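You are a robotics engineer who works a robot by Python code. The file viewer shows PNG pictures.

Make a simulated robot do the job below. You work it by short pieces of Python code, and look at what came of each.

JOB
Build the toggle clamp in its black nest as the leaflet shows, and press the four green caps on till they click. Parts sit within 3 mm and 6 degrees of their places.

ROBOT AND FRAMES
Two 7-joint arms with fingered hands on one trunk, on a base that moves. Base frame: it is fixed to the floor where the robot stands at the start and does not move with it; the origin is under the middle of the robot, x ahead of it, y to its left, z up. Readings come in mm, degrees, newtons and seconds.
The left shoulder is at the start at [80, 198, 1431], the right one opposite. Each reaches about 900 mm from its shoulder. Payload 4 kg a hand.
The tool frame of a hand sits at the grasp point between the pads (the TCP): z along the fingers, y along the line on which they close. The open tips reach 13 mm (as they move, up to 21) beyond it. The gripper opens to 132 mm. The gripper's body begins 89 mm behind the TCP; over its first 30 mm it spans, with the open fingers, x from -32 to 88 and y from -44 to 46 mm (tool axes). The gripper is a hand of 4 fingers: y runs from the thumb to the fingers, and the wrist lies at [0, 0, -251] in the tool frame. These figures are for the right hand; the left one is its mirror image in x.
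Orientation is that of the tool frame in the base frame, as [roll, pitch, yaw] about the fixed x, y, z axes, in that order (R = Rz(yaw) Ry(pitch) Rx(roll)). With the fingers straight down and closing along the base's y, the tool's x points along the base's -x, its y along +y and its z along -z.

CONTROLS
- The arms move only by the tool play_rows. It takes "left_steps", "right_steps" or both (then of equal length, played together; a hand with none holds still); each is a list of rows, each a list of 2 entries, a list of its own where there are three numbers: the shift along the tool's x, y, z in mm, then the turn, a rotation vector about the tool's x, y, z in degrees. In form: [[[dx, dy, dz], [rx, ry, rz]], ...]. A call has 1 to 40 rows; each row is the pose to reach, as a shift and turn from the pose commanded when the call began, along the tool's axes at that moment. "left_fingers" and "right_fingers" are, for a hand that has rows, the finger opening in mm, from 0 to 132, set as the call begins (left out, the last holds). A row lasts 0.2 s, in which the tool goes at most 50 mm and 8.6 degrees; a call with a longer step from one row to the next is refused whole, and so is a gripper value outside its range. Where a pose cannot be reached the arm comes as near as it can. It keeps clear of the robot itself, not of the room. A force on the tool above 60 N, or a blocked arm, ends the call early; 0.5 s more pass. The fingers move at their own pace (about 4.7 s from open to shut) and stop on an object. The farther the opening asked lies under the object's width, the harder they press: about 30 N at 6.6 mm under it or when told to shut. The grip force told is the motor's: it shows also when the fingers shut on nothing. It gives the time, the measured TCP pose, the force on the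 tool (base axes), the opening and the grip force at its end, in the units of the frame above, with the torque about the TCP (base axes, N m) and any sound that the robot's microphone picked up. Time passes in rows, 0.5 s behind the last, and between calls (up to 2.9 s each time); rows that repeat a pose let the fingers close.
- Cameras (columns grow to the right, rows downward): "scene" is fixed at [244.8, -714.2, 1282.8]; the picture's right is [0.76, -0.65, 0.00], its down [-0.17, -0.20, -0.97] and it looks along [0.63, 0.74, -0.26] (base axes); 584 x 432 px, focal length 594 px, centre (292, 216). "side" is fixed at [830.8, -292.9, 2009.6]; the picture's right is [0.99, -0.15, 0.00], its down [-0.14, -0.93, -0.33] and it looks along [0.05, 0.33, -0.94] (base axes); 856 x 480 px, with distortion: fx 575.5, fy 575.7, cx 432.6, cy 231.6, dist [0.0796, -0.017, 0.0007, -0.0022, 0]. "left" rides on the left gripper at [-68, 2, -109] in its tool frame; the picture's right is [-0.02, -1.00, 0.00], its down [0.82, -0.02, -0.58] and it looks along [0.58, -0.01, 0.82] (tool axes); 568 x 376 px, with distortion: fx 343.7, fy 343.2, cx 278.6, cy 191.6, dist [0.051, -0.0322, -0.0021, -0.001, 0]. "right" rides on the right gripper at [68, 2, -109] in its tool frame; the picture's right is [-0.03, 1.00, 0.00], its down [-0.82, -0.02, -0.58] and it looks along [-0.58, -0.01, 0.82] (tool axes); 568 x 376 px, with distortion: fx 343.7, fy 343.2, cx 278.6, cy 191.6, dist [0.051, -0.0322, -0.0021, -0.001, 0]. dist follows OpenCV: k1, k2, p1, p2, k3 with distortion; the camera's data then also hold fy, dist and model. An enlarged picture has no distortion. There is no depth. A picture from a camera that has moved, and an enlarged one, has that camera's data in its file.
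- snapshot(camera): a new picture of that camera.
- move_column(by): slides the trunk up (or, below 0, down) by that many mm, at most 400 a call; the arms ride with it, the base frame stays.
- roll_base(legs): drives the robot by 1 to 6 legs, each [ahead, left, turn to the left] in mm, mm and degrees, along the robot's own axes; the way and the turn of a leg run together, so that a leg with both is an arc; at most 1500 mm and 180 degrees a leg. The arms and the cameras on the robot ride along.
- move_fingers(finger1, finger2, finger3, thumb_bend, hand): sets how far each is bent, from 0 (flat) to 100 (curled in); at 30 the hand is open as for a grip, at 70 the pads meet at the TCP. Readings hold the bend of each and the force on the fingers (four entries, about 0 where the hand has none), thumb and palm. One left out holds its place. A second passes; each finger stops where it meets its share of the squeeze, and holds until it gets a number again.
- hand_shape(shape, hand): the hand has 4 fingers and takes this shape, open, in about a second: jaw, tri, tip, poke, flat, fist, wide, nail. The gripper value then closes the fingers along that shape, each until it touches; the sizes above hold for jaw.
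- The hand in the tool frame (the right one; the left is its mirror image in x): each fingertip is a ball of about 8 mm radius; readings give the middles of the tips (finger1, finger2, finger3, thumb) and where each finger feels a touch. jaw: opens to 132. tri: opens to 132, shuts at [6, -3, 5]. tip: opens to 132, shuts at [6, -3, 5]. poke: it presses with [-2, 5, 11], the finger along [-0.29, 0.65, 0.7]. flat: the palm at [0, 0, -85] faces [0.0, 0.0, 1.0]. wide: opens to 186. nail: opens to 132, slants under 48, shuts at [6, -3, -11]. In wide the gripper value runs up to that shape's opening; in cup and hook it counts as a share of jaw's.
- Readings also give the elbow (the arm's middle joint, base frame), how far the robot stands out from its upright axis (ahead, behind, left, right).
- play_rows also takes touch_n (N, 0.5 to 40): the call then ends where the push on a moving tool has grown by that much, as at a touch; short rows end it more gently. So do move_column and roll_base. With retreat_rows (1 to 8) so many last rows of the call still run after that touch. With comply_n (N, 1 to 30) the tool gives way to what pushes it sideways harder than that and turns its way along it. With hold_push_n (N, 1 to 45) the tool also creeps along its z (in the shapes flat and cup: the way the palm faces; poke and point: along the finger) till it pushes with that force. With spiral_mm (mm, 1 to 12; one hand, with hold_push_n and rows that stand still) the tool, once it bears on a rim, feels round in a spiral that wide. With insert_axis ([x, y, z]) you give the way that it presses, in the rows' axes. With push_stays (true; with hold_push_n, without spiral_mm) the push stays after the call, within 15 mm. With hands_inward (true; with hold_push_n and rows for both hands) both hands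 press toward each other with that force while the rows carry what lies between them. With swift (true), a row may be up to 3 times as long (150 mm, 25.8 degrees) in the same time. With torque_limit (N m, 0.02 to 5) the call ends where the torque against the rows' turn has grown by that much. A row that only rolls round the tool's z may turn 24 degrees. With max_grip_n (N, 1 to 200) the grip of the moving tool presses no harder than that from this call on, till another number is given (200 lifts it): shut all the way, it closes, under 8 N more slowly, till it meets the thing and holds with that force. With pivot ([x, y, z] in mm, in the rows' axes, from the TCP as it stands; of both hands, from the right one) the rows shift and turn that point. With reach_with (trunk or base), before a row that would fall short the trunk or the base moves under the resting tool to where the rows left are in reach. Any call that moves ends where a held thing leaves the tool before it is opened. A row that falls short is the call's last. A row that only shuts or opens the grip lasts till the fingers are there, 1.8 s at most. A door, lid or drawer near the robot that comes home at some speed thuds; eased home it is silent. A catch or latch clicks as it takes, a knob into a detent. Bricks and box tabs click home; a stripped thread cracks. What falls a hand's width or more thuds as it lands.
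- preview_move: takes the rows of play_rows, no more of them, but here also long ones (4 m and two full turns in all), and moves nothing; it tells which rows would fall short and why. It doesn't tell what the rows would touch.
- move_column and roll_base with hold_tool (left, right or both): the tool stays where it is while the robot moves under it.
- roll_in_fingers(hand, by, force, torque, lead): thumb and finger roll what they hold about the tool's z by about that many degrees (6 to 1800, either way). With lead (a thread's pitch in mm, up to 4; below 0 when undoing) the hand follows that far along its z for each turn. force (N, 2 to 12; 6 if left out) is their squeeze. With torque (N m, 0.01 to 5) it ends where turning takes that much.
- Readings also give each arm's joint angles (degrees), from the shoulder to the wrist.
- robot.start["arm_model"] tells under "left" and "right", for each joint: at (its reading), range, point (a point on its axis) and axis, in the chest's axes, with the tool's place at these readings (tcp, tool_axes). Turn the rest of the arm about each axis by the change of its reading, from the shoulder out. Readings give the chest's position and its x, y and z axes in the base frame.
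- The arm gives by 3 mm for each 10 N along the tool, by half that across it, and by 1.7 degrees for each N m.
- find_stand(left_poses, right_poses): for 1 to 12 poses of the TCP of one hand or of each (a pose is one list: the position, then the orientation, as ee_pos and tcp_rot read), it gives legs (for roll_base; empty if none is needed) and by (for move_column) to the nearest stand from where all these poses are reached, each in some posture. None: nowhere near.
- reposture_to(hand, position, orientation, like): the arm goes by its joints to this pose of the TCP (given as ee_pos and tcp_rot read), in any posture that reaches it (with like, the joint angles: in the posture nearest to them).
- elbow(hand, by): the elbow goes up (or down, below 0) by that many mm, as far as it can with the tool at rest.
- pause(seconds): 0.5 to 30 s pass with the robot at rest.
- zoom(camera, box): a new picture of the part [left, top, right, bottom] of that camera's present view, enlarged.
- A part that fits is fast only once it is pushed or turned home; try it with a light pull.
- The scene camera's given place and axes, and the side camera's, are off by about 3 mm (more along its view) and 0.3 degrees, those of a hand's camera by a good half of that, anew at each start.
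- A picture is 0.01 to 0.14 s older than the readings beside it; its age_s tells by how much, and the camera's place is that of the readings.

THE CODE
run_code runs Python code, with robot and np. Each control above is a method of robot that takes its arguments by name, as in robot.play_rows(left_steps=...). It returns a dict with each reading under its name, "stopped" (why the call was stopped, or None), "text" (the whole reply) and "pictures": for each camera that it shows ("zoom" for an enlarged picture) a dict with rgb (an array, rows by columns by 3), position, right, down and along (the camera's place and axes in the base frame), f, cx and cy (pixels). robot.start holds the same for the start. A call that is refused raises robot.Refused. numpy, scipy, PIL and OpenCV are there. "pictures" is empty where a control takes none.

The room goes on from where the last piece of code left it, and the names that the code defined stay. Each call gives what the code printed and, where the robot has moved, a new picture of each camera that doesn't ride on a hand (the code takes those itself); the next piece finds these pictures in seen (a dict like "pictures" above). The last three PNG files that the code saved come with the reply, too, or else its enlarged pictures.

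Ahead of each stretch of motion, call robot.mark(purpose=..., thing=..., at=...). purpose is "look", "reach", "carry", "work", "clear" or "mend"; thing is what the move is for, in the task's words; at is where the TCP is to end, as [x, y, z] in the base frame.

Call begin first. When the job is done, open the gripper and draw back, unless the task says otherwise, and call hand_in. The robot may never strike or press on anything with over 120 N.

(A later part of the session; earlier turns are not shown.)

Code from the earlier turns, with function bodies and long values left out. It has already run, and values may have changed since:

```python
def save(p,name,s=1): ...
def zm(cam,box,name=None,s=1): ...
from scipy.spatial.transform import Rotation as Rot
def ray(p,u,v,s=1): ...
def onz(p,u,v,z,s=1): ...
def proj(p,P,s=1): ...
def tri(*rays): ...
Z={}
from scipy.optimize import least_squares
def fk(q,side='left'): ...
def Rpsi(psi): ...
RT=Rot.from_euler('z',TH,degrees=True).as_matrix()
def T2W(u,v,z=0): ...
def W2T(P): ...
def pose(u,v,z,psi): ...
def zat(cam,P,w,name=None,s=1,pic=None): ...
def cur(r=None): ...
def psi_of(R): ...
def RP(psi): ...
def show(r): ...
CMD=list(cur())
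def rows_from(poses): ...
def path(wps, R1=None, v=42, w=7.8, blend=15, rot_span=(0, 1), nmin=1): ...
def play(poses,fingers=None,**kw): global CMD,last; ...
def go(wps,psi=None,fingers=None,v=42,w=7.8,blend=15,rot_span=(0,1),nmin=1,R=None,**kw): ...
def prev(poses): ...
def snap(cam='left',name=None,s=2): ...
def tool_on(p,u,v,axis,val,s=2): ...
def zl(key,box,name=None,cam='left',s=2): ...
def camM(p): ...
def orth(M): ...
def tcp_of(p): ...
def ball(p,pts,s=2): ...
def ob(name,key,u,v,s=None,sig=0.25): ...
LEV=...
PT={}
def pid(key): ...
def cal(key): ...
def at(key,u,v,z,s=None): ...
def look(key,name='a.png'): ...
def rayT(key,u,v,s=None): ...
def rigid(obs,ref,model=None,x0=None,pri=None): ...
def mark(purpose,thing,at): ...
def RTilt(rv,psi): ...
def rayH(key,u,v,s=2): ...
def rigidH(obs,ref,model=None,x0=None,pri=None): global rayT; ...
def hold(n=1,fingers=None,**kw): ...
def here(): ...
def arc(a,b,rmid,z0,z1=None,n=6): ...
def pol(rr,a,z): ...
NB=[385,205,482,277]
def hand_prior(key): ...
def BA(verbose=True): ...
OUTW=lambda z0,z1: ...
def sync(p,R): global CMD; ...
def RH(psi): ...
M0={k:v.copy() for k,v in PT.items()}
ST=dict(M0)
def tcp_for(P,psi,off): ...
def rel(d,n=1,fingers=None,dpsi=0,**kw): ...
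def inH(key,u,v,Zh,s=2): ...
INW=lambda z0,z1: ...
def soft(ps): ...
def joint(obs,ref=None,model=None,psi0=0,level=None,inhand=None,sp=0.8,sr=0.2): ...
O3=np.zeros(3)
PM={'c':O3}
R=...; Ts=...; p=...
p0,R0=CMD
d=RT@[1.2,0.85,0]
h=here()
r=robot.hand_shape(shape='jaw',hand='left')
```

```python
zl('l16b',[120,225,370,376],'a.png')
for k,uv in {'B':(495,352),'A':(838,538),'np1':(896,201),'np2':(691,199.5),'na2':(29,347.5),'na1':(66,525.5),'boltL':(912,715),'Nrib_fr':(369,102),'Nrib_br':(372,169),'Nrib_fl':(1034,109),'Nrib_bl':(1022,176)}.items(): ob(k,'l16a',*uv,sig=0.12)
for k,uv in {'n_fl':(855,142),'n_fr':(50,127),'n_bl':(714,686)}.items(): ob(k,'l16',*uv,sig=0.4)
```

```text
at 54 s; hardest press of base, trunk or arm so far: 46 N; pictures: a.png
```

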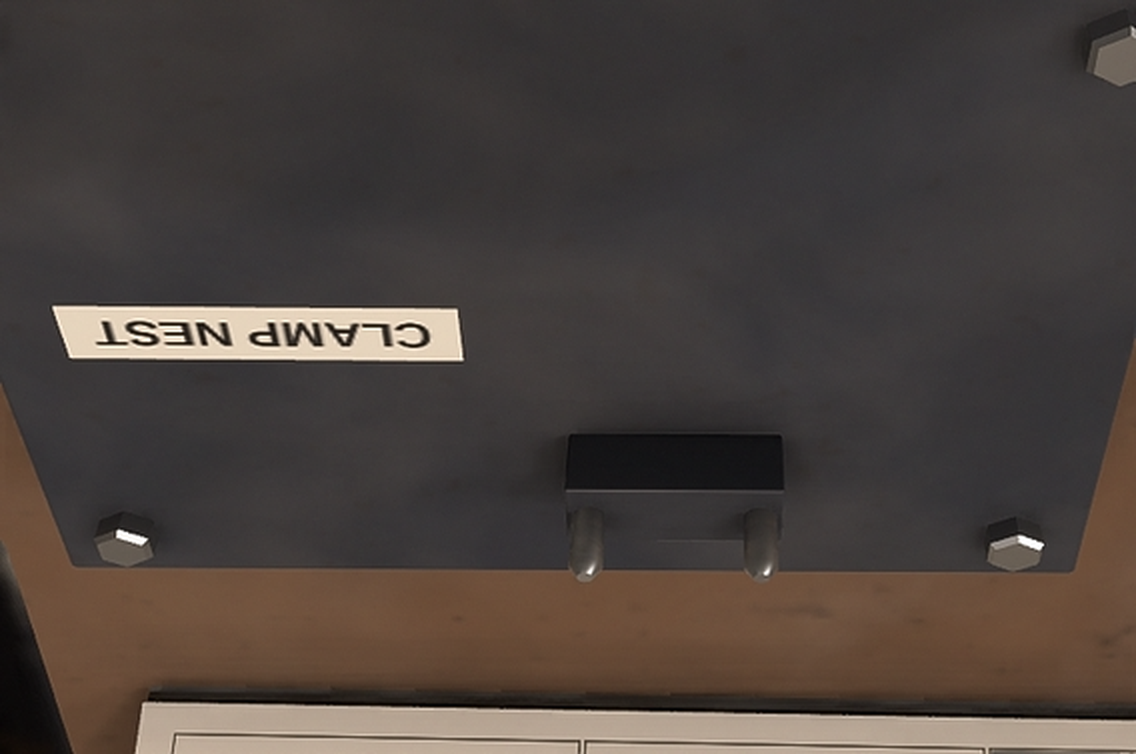

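```python
for k,uv in {'nh1':(761,577),'nh2':(583,577),'lab_fr':(52,306),'lab_fl':(458,309),'lab_bl':(464,361),'lab_br':(70,358)}.items(): ob(k,'l16b',*uv,sig=0.2)
for k,uv in {'lab_fr':(1054,405),'lab_fl':(785,474),'lab_bl':(765,423),'lab_br':(1032,356)}.items(): ob(k,'t_n2',*uv)
LEV.append(['lab_fr','lab_fl','lab_bl','lab_br'])
BA();M0={k:v.copy() for k,v in PT.items()};ST=dict(M0)
print({n:np.round(M0[n],2).tolist() for n in ['A','B','np1','np2','na1','na2','nh1','nh2','n_fl','n_fr','n_bl','armhole','armpin','Nrib_br']})
for uv in [(500,501),(780,433),(500,583),(810,508),(909,455),(800,370)]: print(uv,at('t_arm',*uv,M0['armhole'][2]))
print([at('l16a',*uv,869.7) for uv in [(103,288),(141,514)]])
sync(*hand_prior('l16'))
ps=soft(path([pol(412,40,938),pol(420,54,936),pol(405,72,932),pol(340,93,925),(305,169,918),(305,168.6,900)],RP(0),blend=12,rot_span=(0.08,0.9)));print(len(ps));prev(ps)
```

```text
rms 0.19413677275588068 [('n_bl', 't_nest', np.float64(0.52)), ('Nrib_fl', 'l14', np.float64(0.49)), ('nh1', 'l14', np.float64(0.5))]
[[ 0.4   1.56  6.02 -0.34  0.12  0.11]
 [-0.36 -0.33  4.01  0.08 -0.   -0.06]
 [ 1.96  0.48  1.06 -0.05 -0.12  0.05]
 [-0.43  1.39 -2.56 -0.04  0.06 -0.02]]
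[[ 0.12  0.25 -0.3  -0.03  0.03 -0.02]
 [ 0.26 -0.31  0.41  0.02  0.08  0.1 ]
 [-0.07  0.48  0.47  0.04  0.01 -0.06]
 [ 0.59  0.1  -0.82 -0.1   0.02 -0.09]
 [ 0.97 -0.24  0.14  0.02  0.07 -0.03]
 [ 0.36 -1.37 -0.05  0.1   0.02  0.02]
 [-0.3   0.09 -0.21 -0.   -0.11  0.09]
 [-0.32 -0.07  0.01  0.   -0.06 -0.01]
 [ 0.29  0.45 -0.21 -0.1   0.09  0.02]
 [-0.35 -0.26  0.17  0.08 -0.06 -0.03]]
{'A': [708.42, 141.08, 905.54], 'B': [748.66, 117.35, 905.56], 'np1': [698.62, 113.95, 869.69], 'np2': [724.64, 114.03, 869.7], 'na1': [808.69, 158.68, 879.19], 'na2': [808.63, 131.3, 879.18], 'nh1': [733.0, 307.04, 887.98], 'nh2': [764.59, 306.98, 888.02], 'n_fl': [667.55, 96.1, 863.56], 'n_fr': [870.79, 96.22, 863.55], 'n_bl': [667.63, 344.67, 863.54], 'armhole': [233.76, 165.03, 868.43], 'armpin': [273.46, 168.55, 893.95], 'Nrib_br': [762.52, 102.83, 890.16]}
(500, 501) [285.01 180.3  868.43]
(780, 433) [354.5  179.2  868.43]
(500, 583) [279.99 160.49 868.43]
(810, 508) [356.48 159.1  868.43]
(909, 455) [383.07 165.69 868.43]
(800, 370) [363.41 193.37 868.43]
[array([800.94, 127.33, 869.7 ]), array([801.11, 163.1 , 869.7 ])]
17
every row is in reach
left fingertips at the last pose, as now bent (base frame): [[852.0, 119.0, 893.0], [816.0, 114.0, 892.0], [834.0, -33.0, 893.0], [870.0, -28.0, 894.0]]
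at 54 s; hardest press of base, trunk or arm so far: 46 N; pictures: scene, side
```

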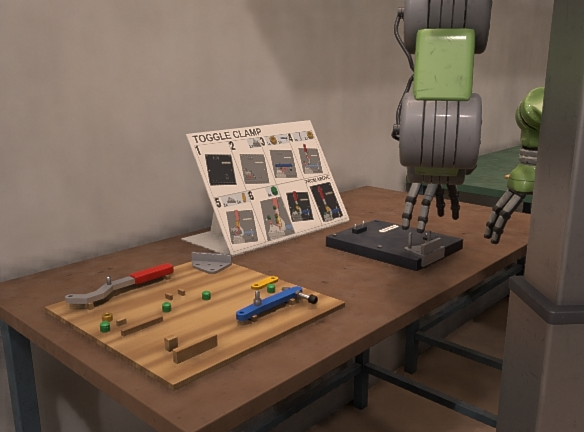

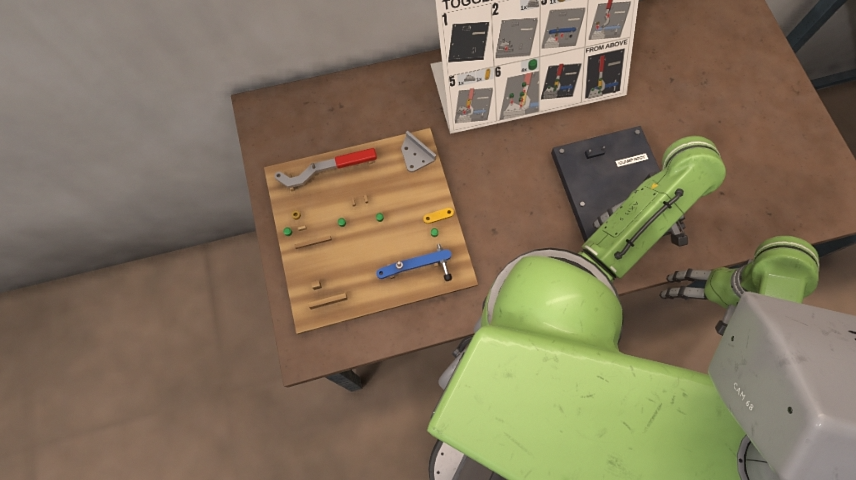

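```python
ps=soft(path([pol(412,40,938),pol(420,54,936),pol(412,70,932),pol(400,86,926),pol(348,102,920),(306,172,916),(306,170,898)],RP(-1),blend=12,rot_span=(0.08,0.9)))
r=play(ps,32);look('l17');zl('s17',[225,250,325,325],'b.png','scene');
```

```text
t 58.6 T [305.35 170.74 895.8 ] psi -0.90 tilt [-0.1  0. ] F [-0.18 -0.68  0.  ] M [0.03 0.01 0.  ] gap 31.3 grip 0.0 stop None
  tips [[-17.8, 24.3, 4.6], [17.6, 24.2, 5.5], [18.0, -24.5, 5.0], [-18.3, -24.0, 4.8]] ff [0.0, 0.0, 0.0, 0.0, 0.0, 0.0] q [63.9, -59.2, 86.9, 74.8, 45.8, -128.1, 24.5]
   ["left joints allow a turn about the tool's z of: [220.0, -150.0]", 'hardest press of base, trunk or arm so far: 46 N', 'stops so far: 1']
  cmd [306. 170. 898.] -1.00
tcp [306.46 170.93 896.26] psi -0.71 tilt [-0.05  0.1 ] cmd [306. 170. 898.]
at 59 s; hardest press of base, trunk or arm so far: 46 N; pictures: scene, side, a.png, b.png
```

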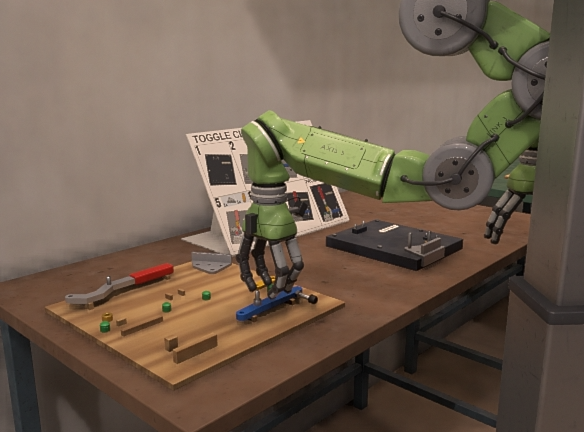

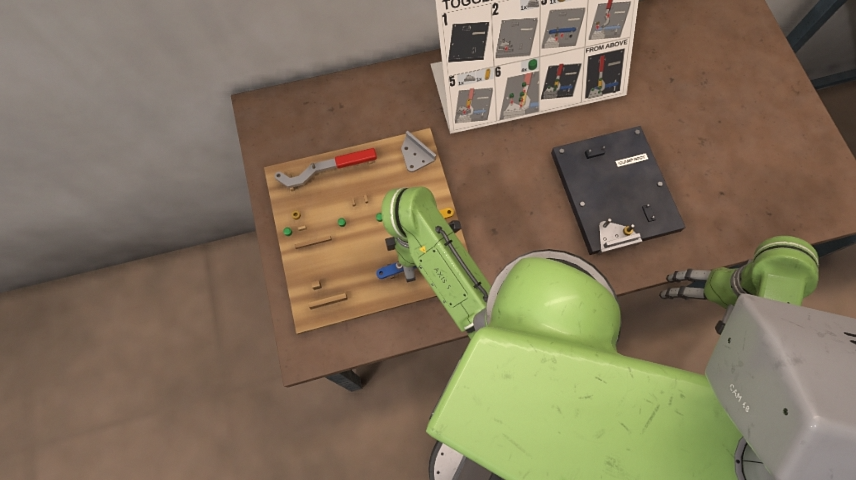

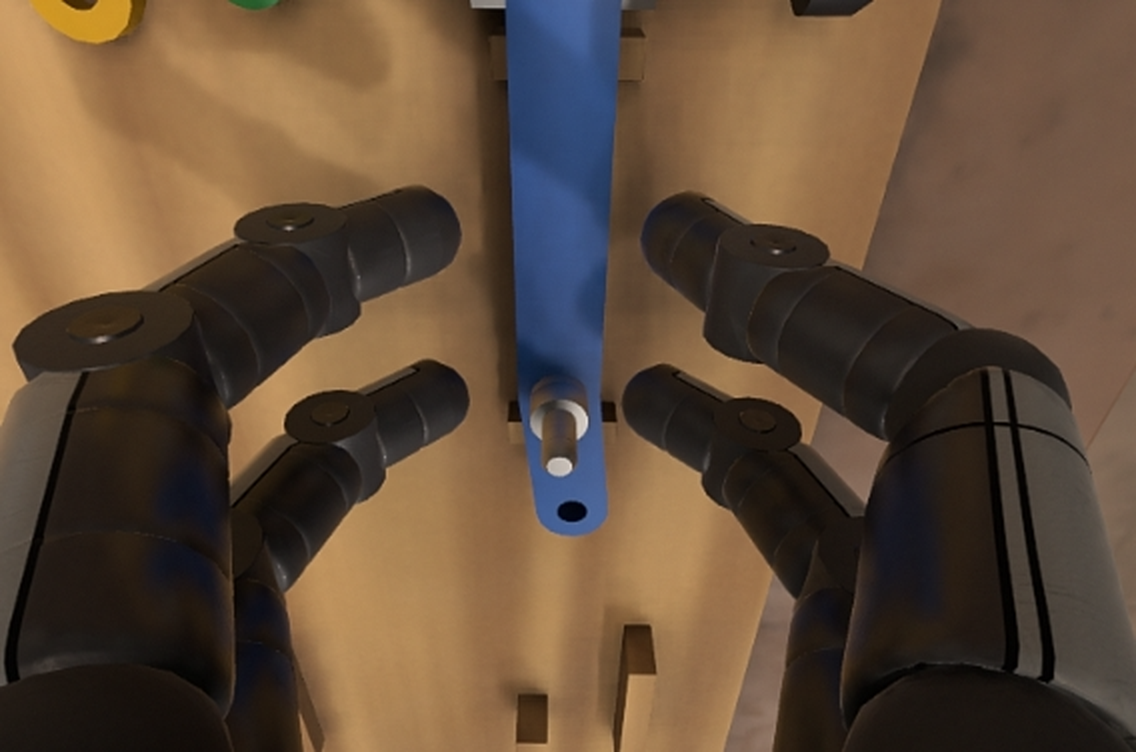

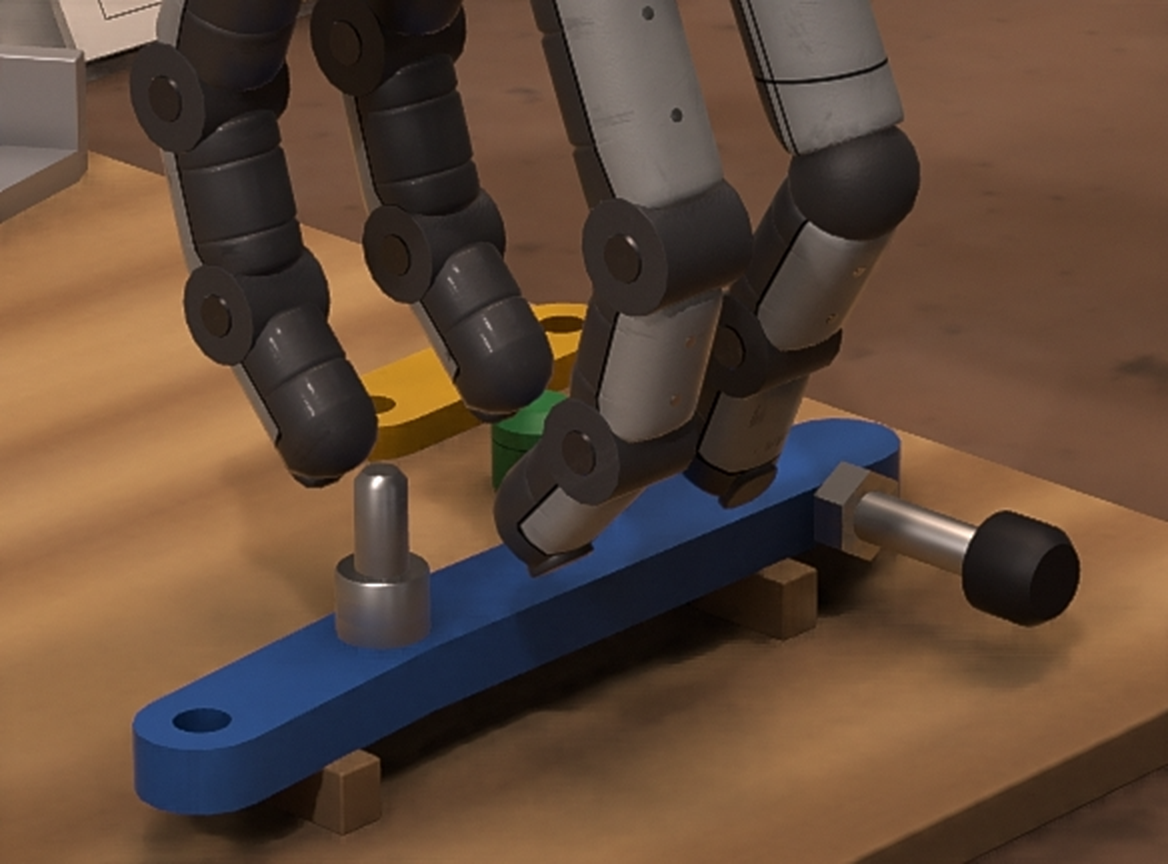

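```python
zl('l17a',[200,170,360,276],'a.png')
p,R=joint([('S','armhole','l17',572.5,511.5),('S','armpin','l17',559,465.5)])
def atH(p,R,key,u,v,z,s=2):
    c,d=rayH(key,u,v,s);c=p+R@c;d=R@d;return c+d*(z-c[2])/d[2]
def edges(key,rows,test,u0=200,u1=360):
    im=Z[key]['rgb'].astype(float);out=[]
    for v in rows:
        t=test(im[v-1:v+2].mean(0));th=(np.percentile(t[u0:u1],95)+np.percentile(t[u0:u1],10))/2;i=np.where(t[u0:u1]>th)[0]+u0;a,b=i[0],i[-1]
        out.append((a-(t[a]-th)/(t[a]-t[a-1]),b+(t[b]-th)/(t[b]-t[b+1]),v))
    return out
blue=lambda x:(x[:,2]-x[:,0])
for a,b,v in edges('l17',[10,50,80,150,170],blue,240,320):
    A_,B_=[atH(p,R,'l17',x,v,M0['armhole'][2],1) for x in (a,b)];print((A_+B_)/2,np.linalg.norm(A_-B_))
print(Rot.from_matrix(R).as_rotvec(degrees=True))
```

```text
hand [306.01 170.95 895.72] d [ 0.1   0.12 -0.31  0.07 -0.1  -0.1 ] cmd [306. 170. 898.] res/sig [1.1, 1.0]
[354.62 168.77 868.43] 19.80746717284833
[341.59 168.76 868.43] 20.11062221257483
[330.6  168.91 868.43] 20.02042612349473
[299.79 168.9  868.43] 19.963580176686097
[289.36 168.94 868.43] 20.144871805803575
[ 0.12 -0.02 -0.9 ]
at 59 s; hardest press of base, trunk or arm so far: 46 N; pictures: a.png
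```

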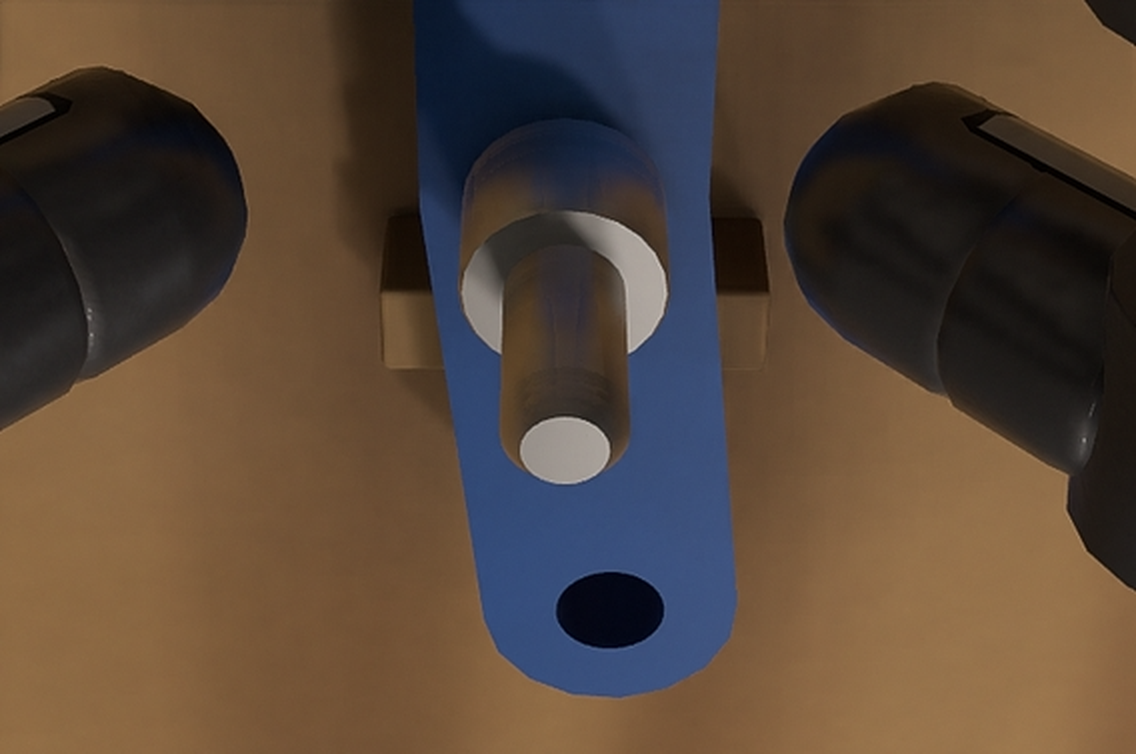

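```python
sync(p,R)
r=play(soft(path([(305.9,168.8,886),(305.9,168.8,871.8)],RP(-0.1),v=10,blend=3,rot_span=(0,0.6))),27)
look('l18',None)
r=hold(2,0)
look('l19');zl('l19a',[200,200,360,306],'b.png');
```

```text
t 60.2 T [306.15 167.22 872.  ] psi -0.10 tilt [ 0.1 -0.2] F [ 0.53 -0.66 -0.1 ] M [-0.01  0.    0.02] gap 26.6 grip 0.1 stop None
  tips [[-17.8, 21.1, 4.8], [17.7, 21.9, 4.8], [18.1, -21.2, 5.2], [-18.3, -22.4, 5.0]] ff [0.0, 0.0, 0.0, 0.1, 0.0, 0.1] q [64.2, -57.3, 82.3, 75.4, 43.9, -125.1, 23.1]
   ["left joints allow a turn about the tool's z of: [220.0, -150.0]", 'hardest press of base, trunk or arm so far: 46 N', 'stops so far: 1']
  cmd [305.9 168.8 871.8] -0.10
tcp [305.61 166.66 872.68] psi 0.01 tilt [-0.06 -0.11] cmd [305.9 168.8 871.8]
t 62.2 T [306.21 166.91 871.8 ] psi -0.10 tilt [-0.  -0.2] F [-0.18  0.22  0.2 ] M [0.03 0.03 0.02] gap 15.7 grip 30.1 stop None
  tips [[-18.1, 16.8, 3.6], [17.9, 15.3, 3.9], [17.5, -14.1, 3.7], [-19.0, -13.5, 3.6]] ff [26.8, 27.0, 25.6, 0.0, 28.1, 0.0] q [64.2, -57.5, 82.3, 75.6, 43.8, -125.0, 23.1]
   ['left_mean force: [0.02, -0.05, 0.04]', 'left_touch: [[-18.3, 11.1, 3.8], [18.2, 10.6, 3.4], [18.5, -9.1, 3.8], [-18.2, -8.4, 4.8]]', 'right_mean force: [0.1, 0.01, 0.12]', "left joints allow a turn about the tool's z of: [220.0, -150.0]", 'hardest press of base, trunk or arm so far: 46 N', 'stops so far: 1']
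  cmd [305.9 168.8 871.8] -0.10
tcp [305.72 166.35 872.41] psi 0.01 tilt [-0.09 -0.1 ] cmd [305.9 168.8 871.8]
at 62 s; hardest press of base, trunk or arm so far: 46 N; pictures: scene, side, a.png, b.png
```

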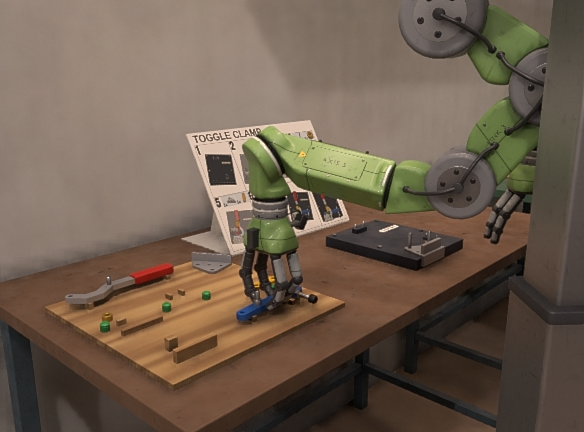

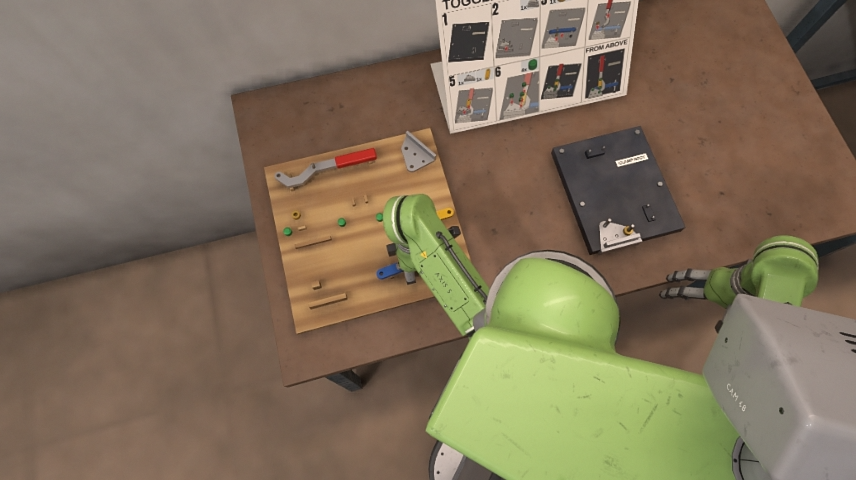

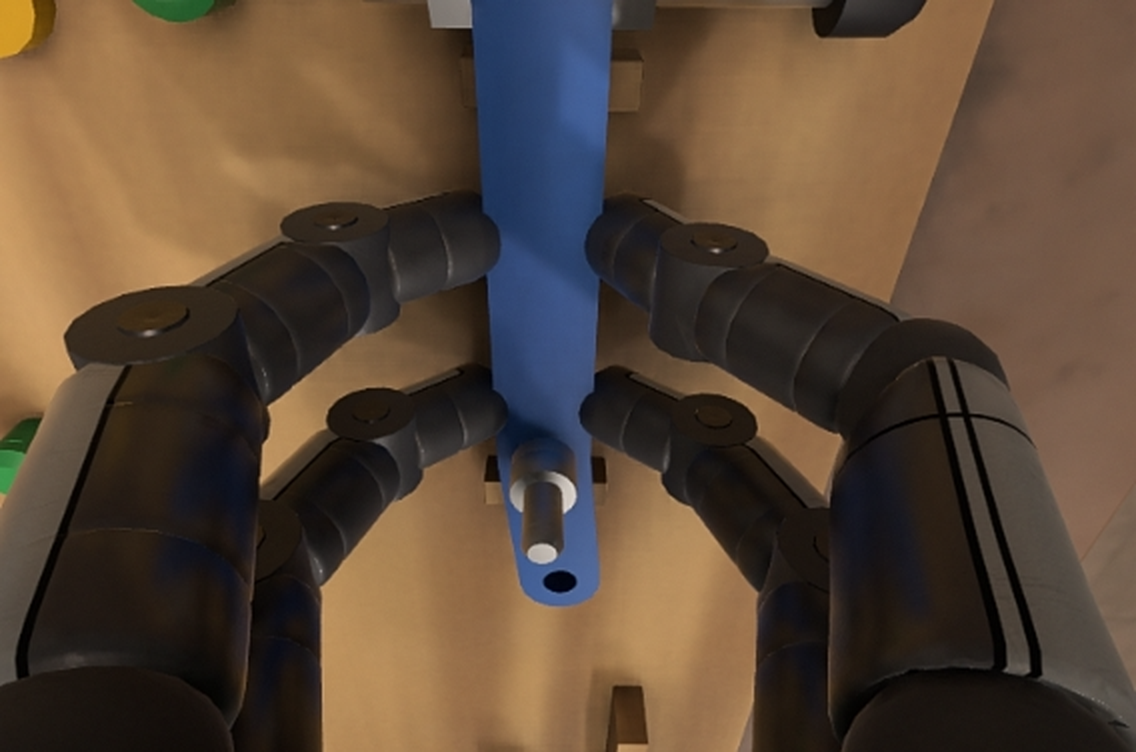

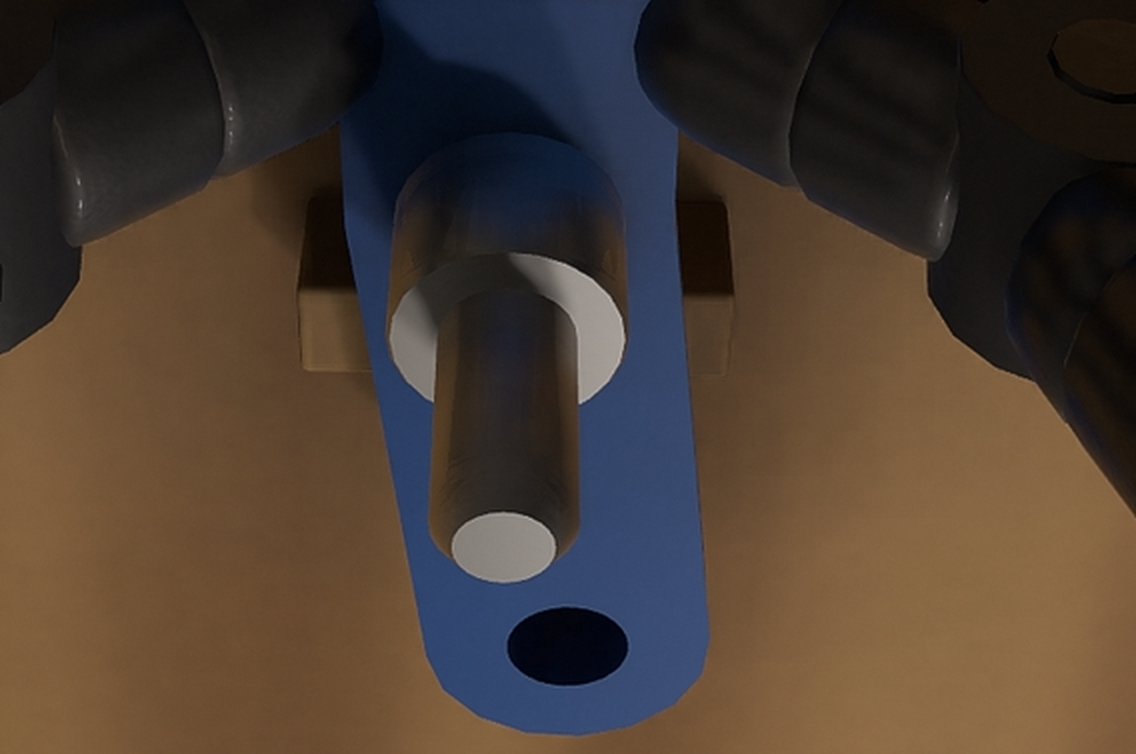

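```python
mark('carry','blue clamp arm',(780.5,143.8,884))
h=here();r=go([h+[0,0,14],h+[2,12,26]],v=12,blend=4)
look('l20');zl('l20a',[200,200,360,306],'b.png');zl('s20',[225,245,325,320],'c.png','scene');
```

```text
t 64.2 T [306.51 179.06 897.4 ] psi -0.10 tilt [-0.  -0.2] F [ 0.76  0.52 -3.1 ] M [0.   0.04 0.01] gap 15.7 grip 29.9 stop None
  tips [[-18.1, 16.8, 3.6], [17.9, 15.3, 3.9], [17.5, -14.1, 3.7], [-19.0, -13.5, 3.6]] ff [26.9, 26.9, 25.8, 0.0, 28.1, 0.0] q [63.0, -57.5, 87.5, 73.3, 46.8, -129.8, 27.3]
   ['left_touch: [[-18.4, 10.8, 3.8], [18.3, 11.3, 4.6], [17.8, -9.1, 4.0], [-17.9, -9.3, 4.1]]', "left joints allow a turn about the tool's z of: [220.0, -150.0]", 'hardest press of base, trunk or arm so far: 46 N', 'stops so far: 1']
  cmd [307.9 180.8 897.8] -0.10
tcp [307.25 178.59 897.56] psi 0.07 tilt [-0.04 -0.16] cmd [307.9 180.8 897.8]
at 64 s; hardest press of base, trunk or arm so far: 46 N; pictures: scene, side, a.png, b.png, c.png
```

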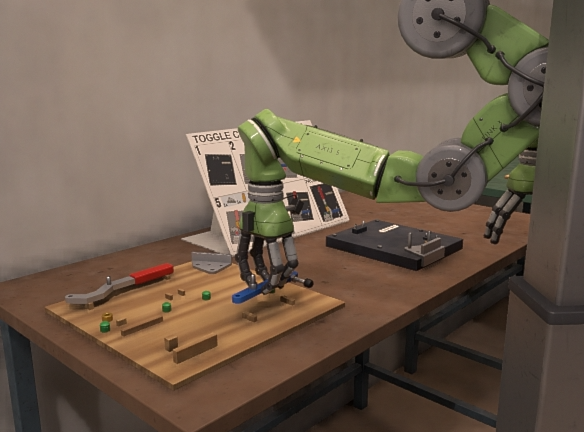

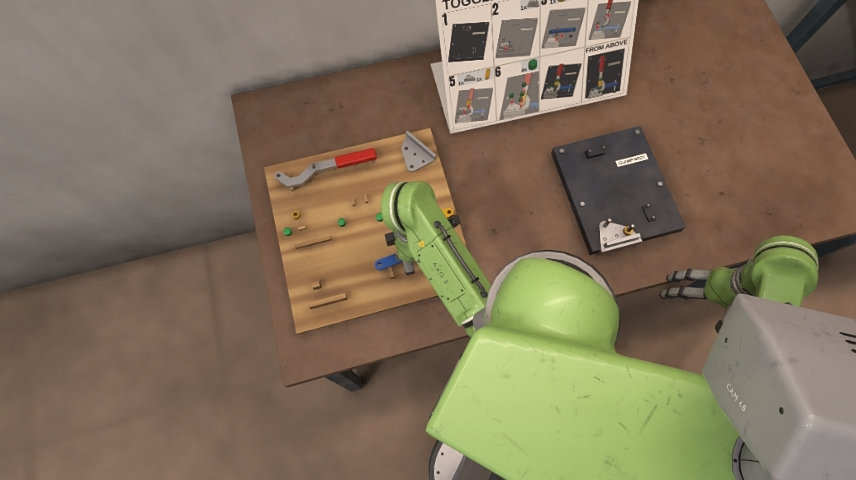

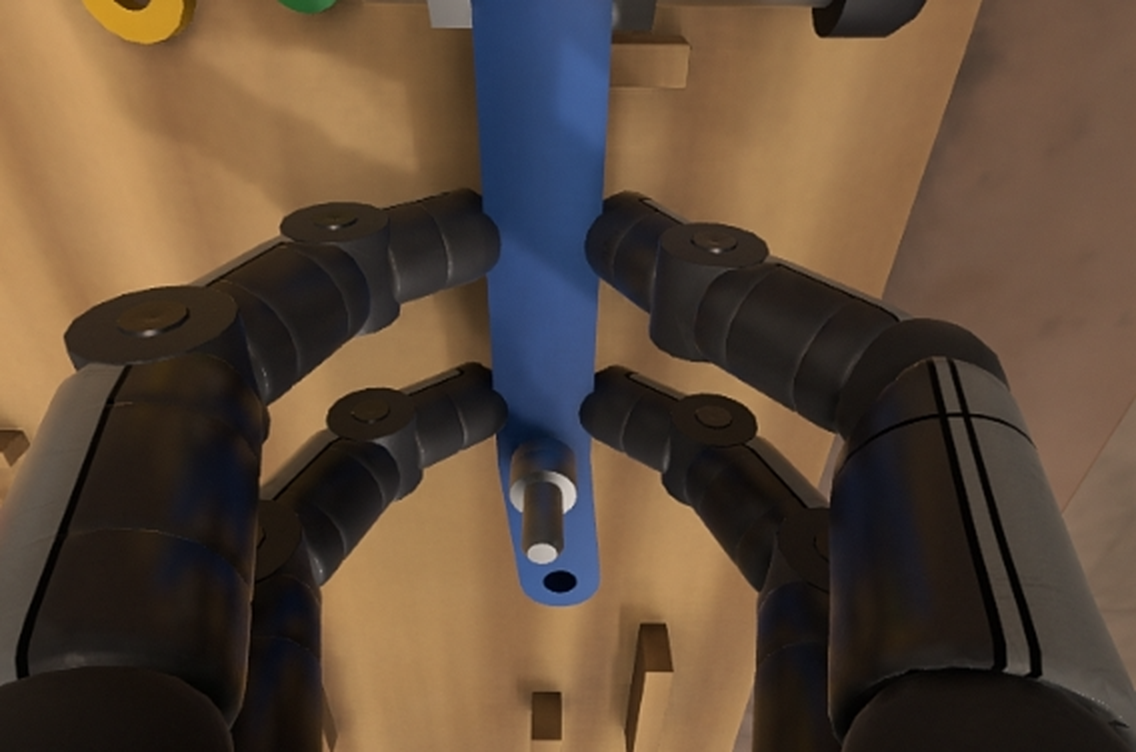

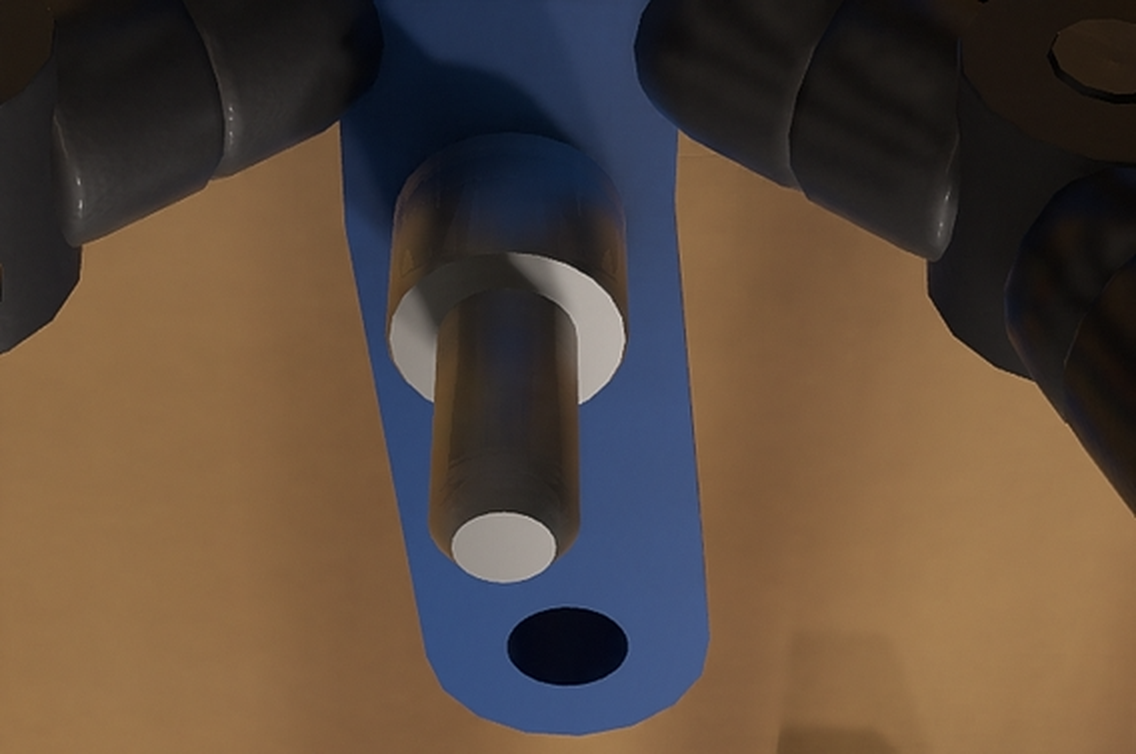

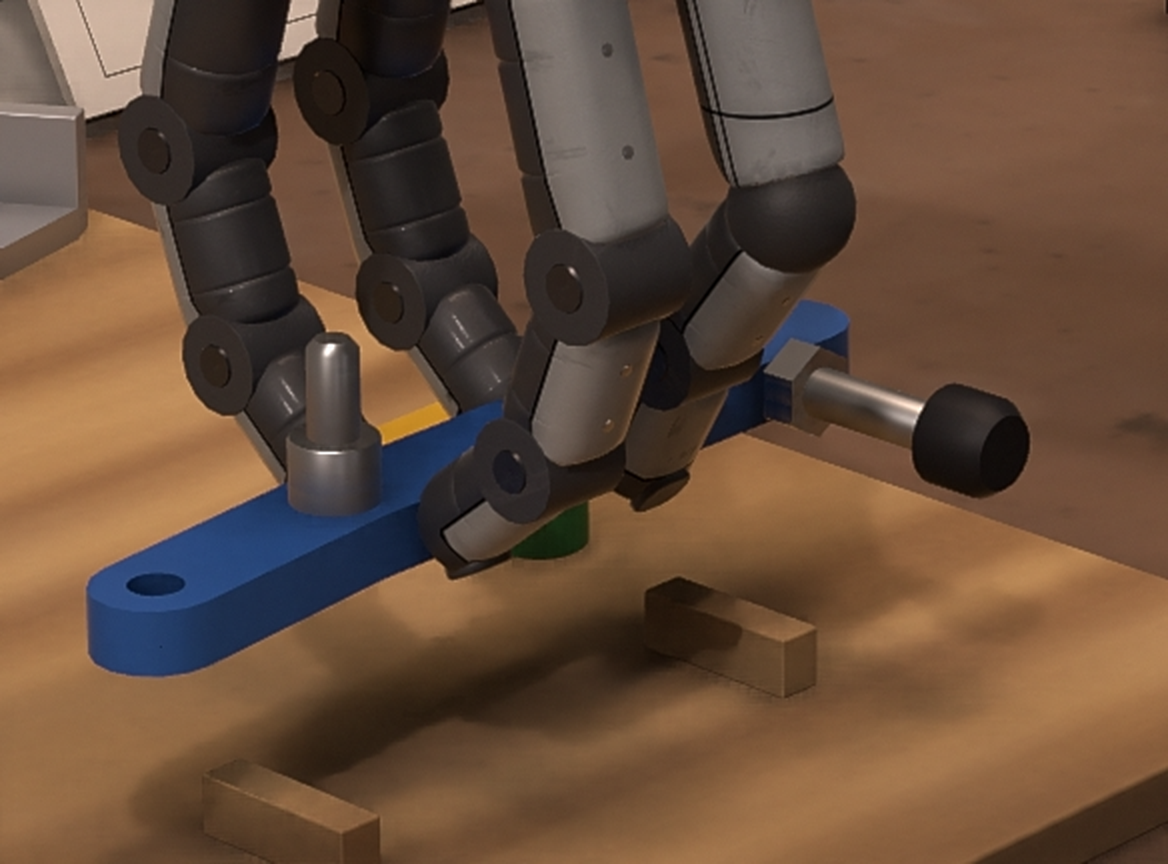

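```python
za=M0['armhole'][2]
AMD={'hole':M0['armhole'].copy(),'pin':M0['armpin'].copy(),'eb':np.array([320,178.86,za]),'ef':np.array([320,158.86,za]),'eb_d':np.array([1,-.0026,0]),'ef_d':np.array([1,-.0026,0]),'pad':at('s_arm',1054,457,za-5)}
print(AMD['pad'])
def eobs(key,rows,test,na,nb,u0=220,u1=320):
    o=[]
    for a,b,v in edges(key,rows,test,u0,u1): o+=[('E',na,key,a,v,1),('E',nb,key,b,v,1)]
    return o
Ta,p,R=joint([('P','hole','l20a',567.5,646.5),('P','pin','l20a',503.5,547.5),('P','hole','s20',155.5,584),('P','pin','s20',332,338.5),('P','pad','s20',1004,446)]+eobs('l20',[25,70,160],blue,'eb','ef'),AMD['hole'],AMD)
holeH=R.T@(Ta(AMD['hole'])-p)
```

```text
[365.92 117.13 863.43]
hand [306.79 178.97 897.45] d [-0.09  0.15 -0.03  0.02  0.07  0.  ] cmd [307.9 180.8 897.8] res/sig [0.3, 0.3, 0.3, 0.2, 0.2, 0.1, 0.2, 0.1, 0.2, 0.4, 0.1]
part [234.96 175.07 894.97] rot [-0.46  0.27  0.86] in hand [-71.83  -3.91  -2.6 ] [-0.3   0.18  0.87]
at 64 s; hardest press of base, trunk or arm so far: 46 N; pictures: none, as the robot has not moved
```

```python
sync(p,R)
g=tcp_for(M0['A']+[0,0,16.5],-0.8,holeH);print(g)
def soft(ps):
    (a,Ra),(b,Rb_)=ps[-2],ps[-1]
    return ps[:-1]+[(a+(b-a)*0.7,Rb_),(a+(b-a)*0.93,Rb_),ps[-1]]
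ps=soft(path([pol(350,102,912),pol(402,86,925),pol(415,70,932),pol(430,52,938),g+[-12,14,13],g],RTilt([0.3,-0.18,0],-0.8),blend=12));print(len(ps));prev(ps)
r=play(ps);look('l21');zl('l21a',[200,200,360,306],'b.png');zl('s21',NB,'c.png','scene');
```

```text
[780.29 143.98 924.64]
19
every row is in reach
left fingertips at the last pose, as now bent (base frame): [[1335.0, 92.0, 924.0], [1300.0, 87.0, 923.0], [1302.0, 58.0, 923.0], [1339.0, 63.0, 923.0]]
t 68.8 T [778.31 144.   927.3 ] psi -1.00 tilt [0.51 0.29] F [-0.67  1.18 -3.3 ] M [ 0.01 -0.    0.01] gap 15.6 grip 30.1 stop None
  tips [[-18.1, 16.8, 3.6], [17.9, 15.3, 3.9], [17.5, -14.1, 3.7], [-19.0, -13.5, 3.6]] ff [26.8, 26.5, 25.9, 0.0, 27.4, 0.1] q [-15.5, -14.1, 92.0, 20.6, 41.6, -121.1, 99.6]
   ['left_touch: [[-17.9, 10.7, 3.8], [18.7, 10.3, 4.0], [18.1, -8.7, 4.5], [-19.0, -9.6, 3.8]]', "left joints allow a turn about the tool's z of: [300.0, -70.0]", 'hardest press of base, trunk or arm so far: 46 N', 'stops so far: 1']
  cmd [780.29 143.98 924.64] -0.80
tcp [780.15 144.66 926.12] psi -0.88 tilt [0.58 0.11] cmd [780.29 143.98 924.64]
at 69 s; hardest press of base, trunk or arm so far: 46 N; pictures: scene, side, a.png, b.png, c.png
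```

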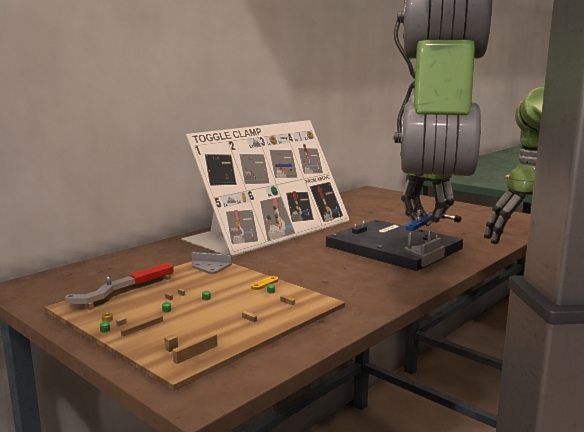

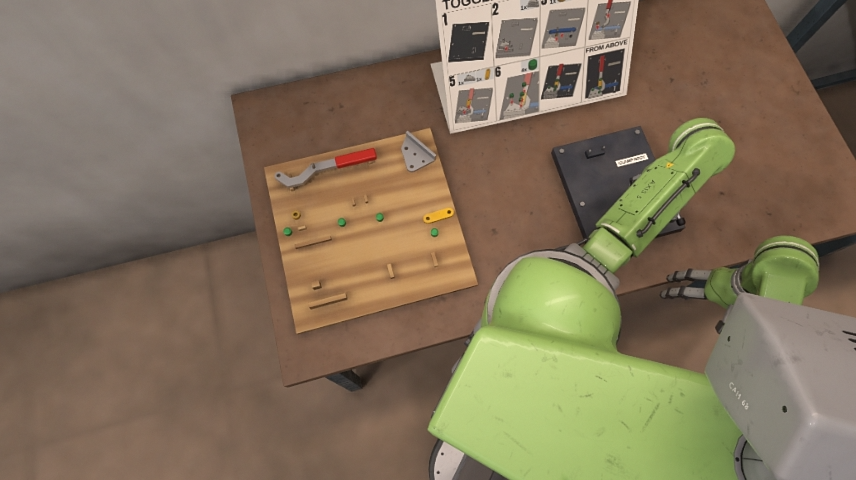

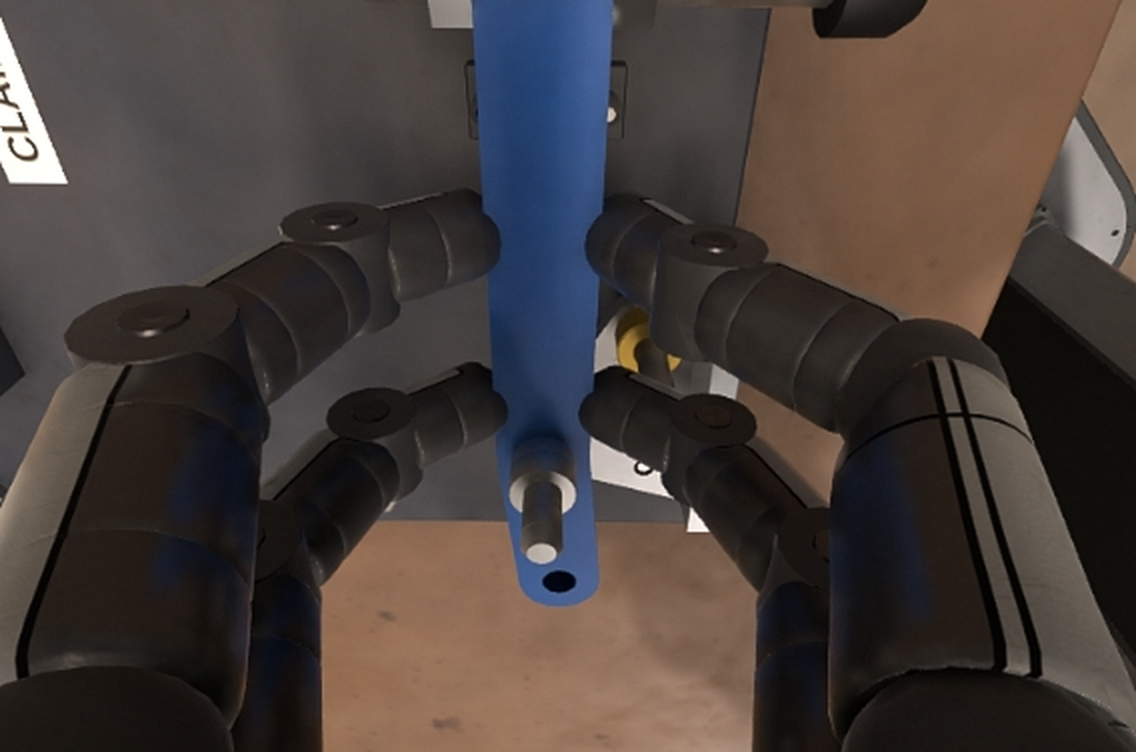

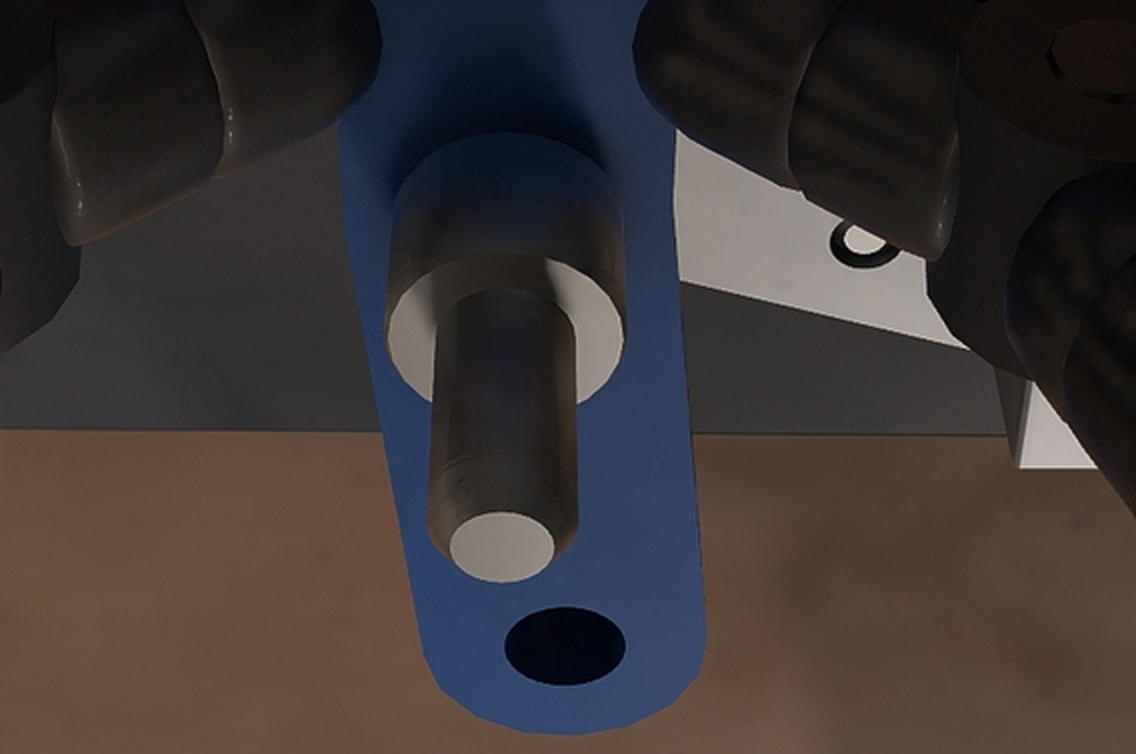

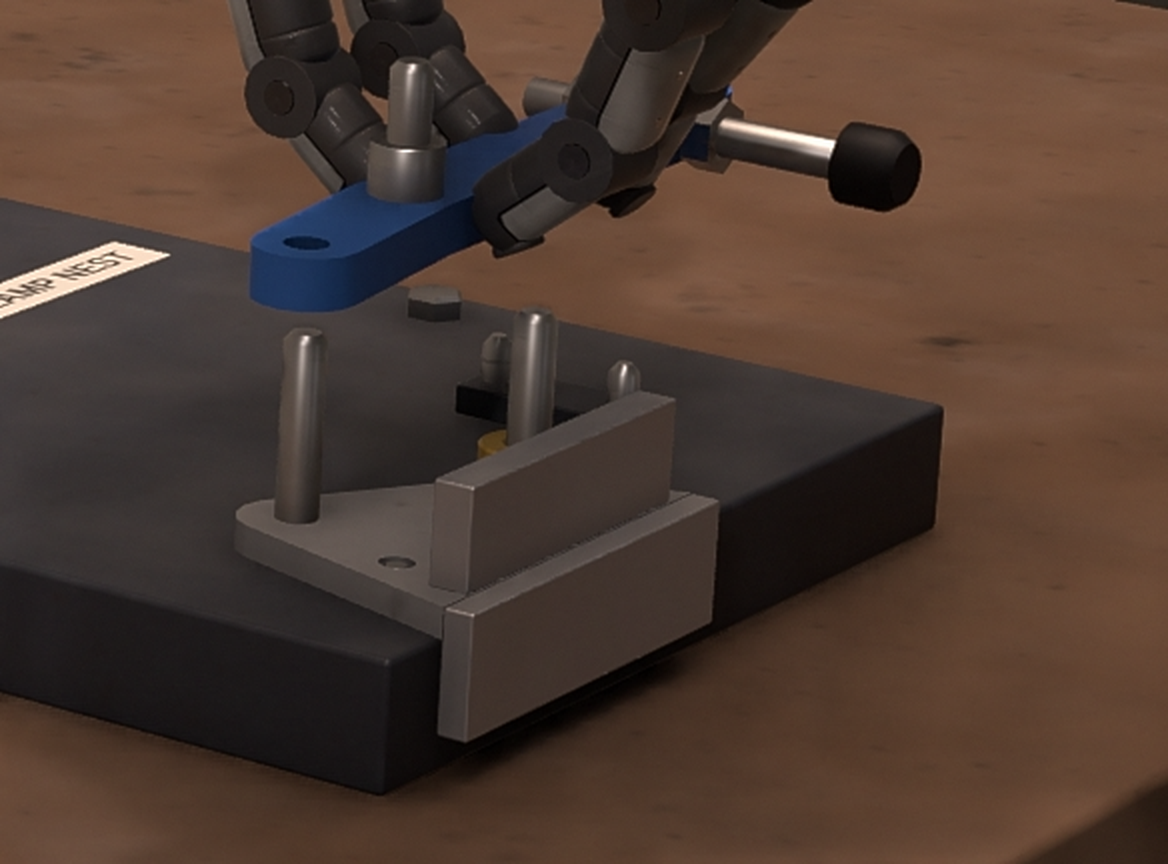

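```python
NL=(0,667.6,863.5)
Ta,p,R=joint([('P','hole','l21a',565,646.5),('P','pin','l21a',502,547),('P','hole','s21',306,243),('P','pin','s21',412,61),('P','pad','s21',908,170),('S','np1','l21a',865,238),('S','Nrib_bl','l21a',1017,468),('S','na2','l21',610.5,114),('S','lab_fl','l21',68,184),('S','lab_bl','l21',10,183),('L',NL,'l21a',10,429),('L',NL,'l21a',990,436)]+eobs('l21',[25,80,160],blue,'eb','ef'),AMD['hole'],AMD)
print(ST['A']-Ta(AMD['hole']),Ta([334,168.82,za]),(ST['na1']+ST['na2'])/2)
```

```text
hand [779.7  143.34 926.48] d [ 0.47 -0.99 -0.23  0.03 -0.12 -0.07] cmd [780.29 143.98 924.64] res/sig [0.7, 0.7, 0.4, 1.6, 3.9, 0.6, 2.1, 3.1, 0.8, 0.5, 1.4, 1.5, 1.1, 0.7, 0.9, 0.6, 1.1, 0.5]
part [707.2  140.93 922.5 ] rot [-0.3  -0.38 -0.41] in hand [-72.49  -3.7   -3.13] [-0.54  0.28  0.6 ]
[  1.22   0.15 -16.97] [807.46 144.   923.14] [808.66 144.99 879.18]
at 69 s; hardest press of base, trunk or arm so far: 46 N; pictures: none, as the robot has not moved
```

```python
sync(p,R)
def adjust(pivot,d,rv):
    Q=RT@Rot.from_rotvec(rv,degrees=True).as_matrix()@RT.T;pv=T2W(*pivot)
    return pv+Q@(CMD[0]-pv)+RT@np.array(d,float),Q@CMD[1]
p1,R1=adjust(Ta(AMD['hole']),[1.2,0.1,0],[0.3,0.38,0.48])
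r=play([(p1+[0,0,-z],R1) for z in [1.5,3.5,5.5,7.5,10,14,19,24,28,30]],touch_n=4)
look('l22');zl('l22a',[200,200,360,306],'b.png');zl('s22',NB,'c.png','scene');
```

```text
t 71.1 T [781.74 143.2  896.8 ] psi -0.60 tilt [0.01 0.5 ] F [-0.62 -0.13 -2.1 ] M [-0.01  0.03  0.07] gap 16.0 grip 29.9 stop None
  tips [[-18.1, 16.8, 3.6], [17.9, 15.3, 3.9], [17.5, -14.1, 3.7], [-19.0, -13.5, 3.6]] ff [27.0, 26.9, 27.3, 0.0, 27.2, 0.0] q [-15.8, -12.6, 85.1, 24.1, 39.6, -118.7, 98.9]
   ['left_touch: [[-17.6, 11.3, 4.2], [18.2, 11.3, 4.8], [17.1, -9.1, 4.5], [-19.1, -9.3, 4.3]]', "left joints allow a turn about the tool's z of: [300.0, -70.0]", 'hardest press of base, trunk or arm so far: 46 N', 'stops so far: 1']
  cmd [780.9  144.03 896.01] -0.53
tcp [781.19 144.28 897.93] psi -0.33 tilt [-0.11  0.55] cmd [780.9  144.03 896.01]
at 71 s; hardest press of base, trunk or arm so far: 46 N; pictures: scene, side, a.png, b.png, c.png
```

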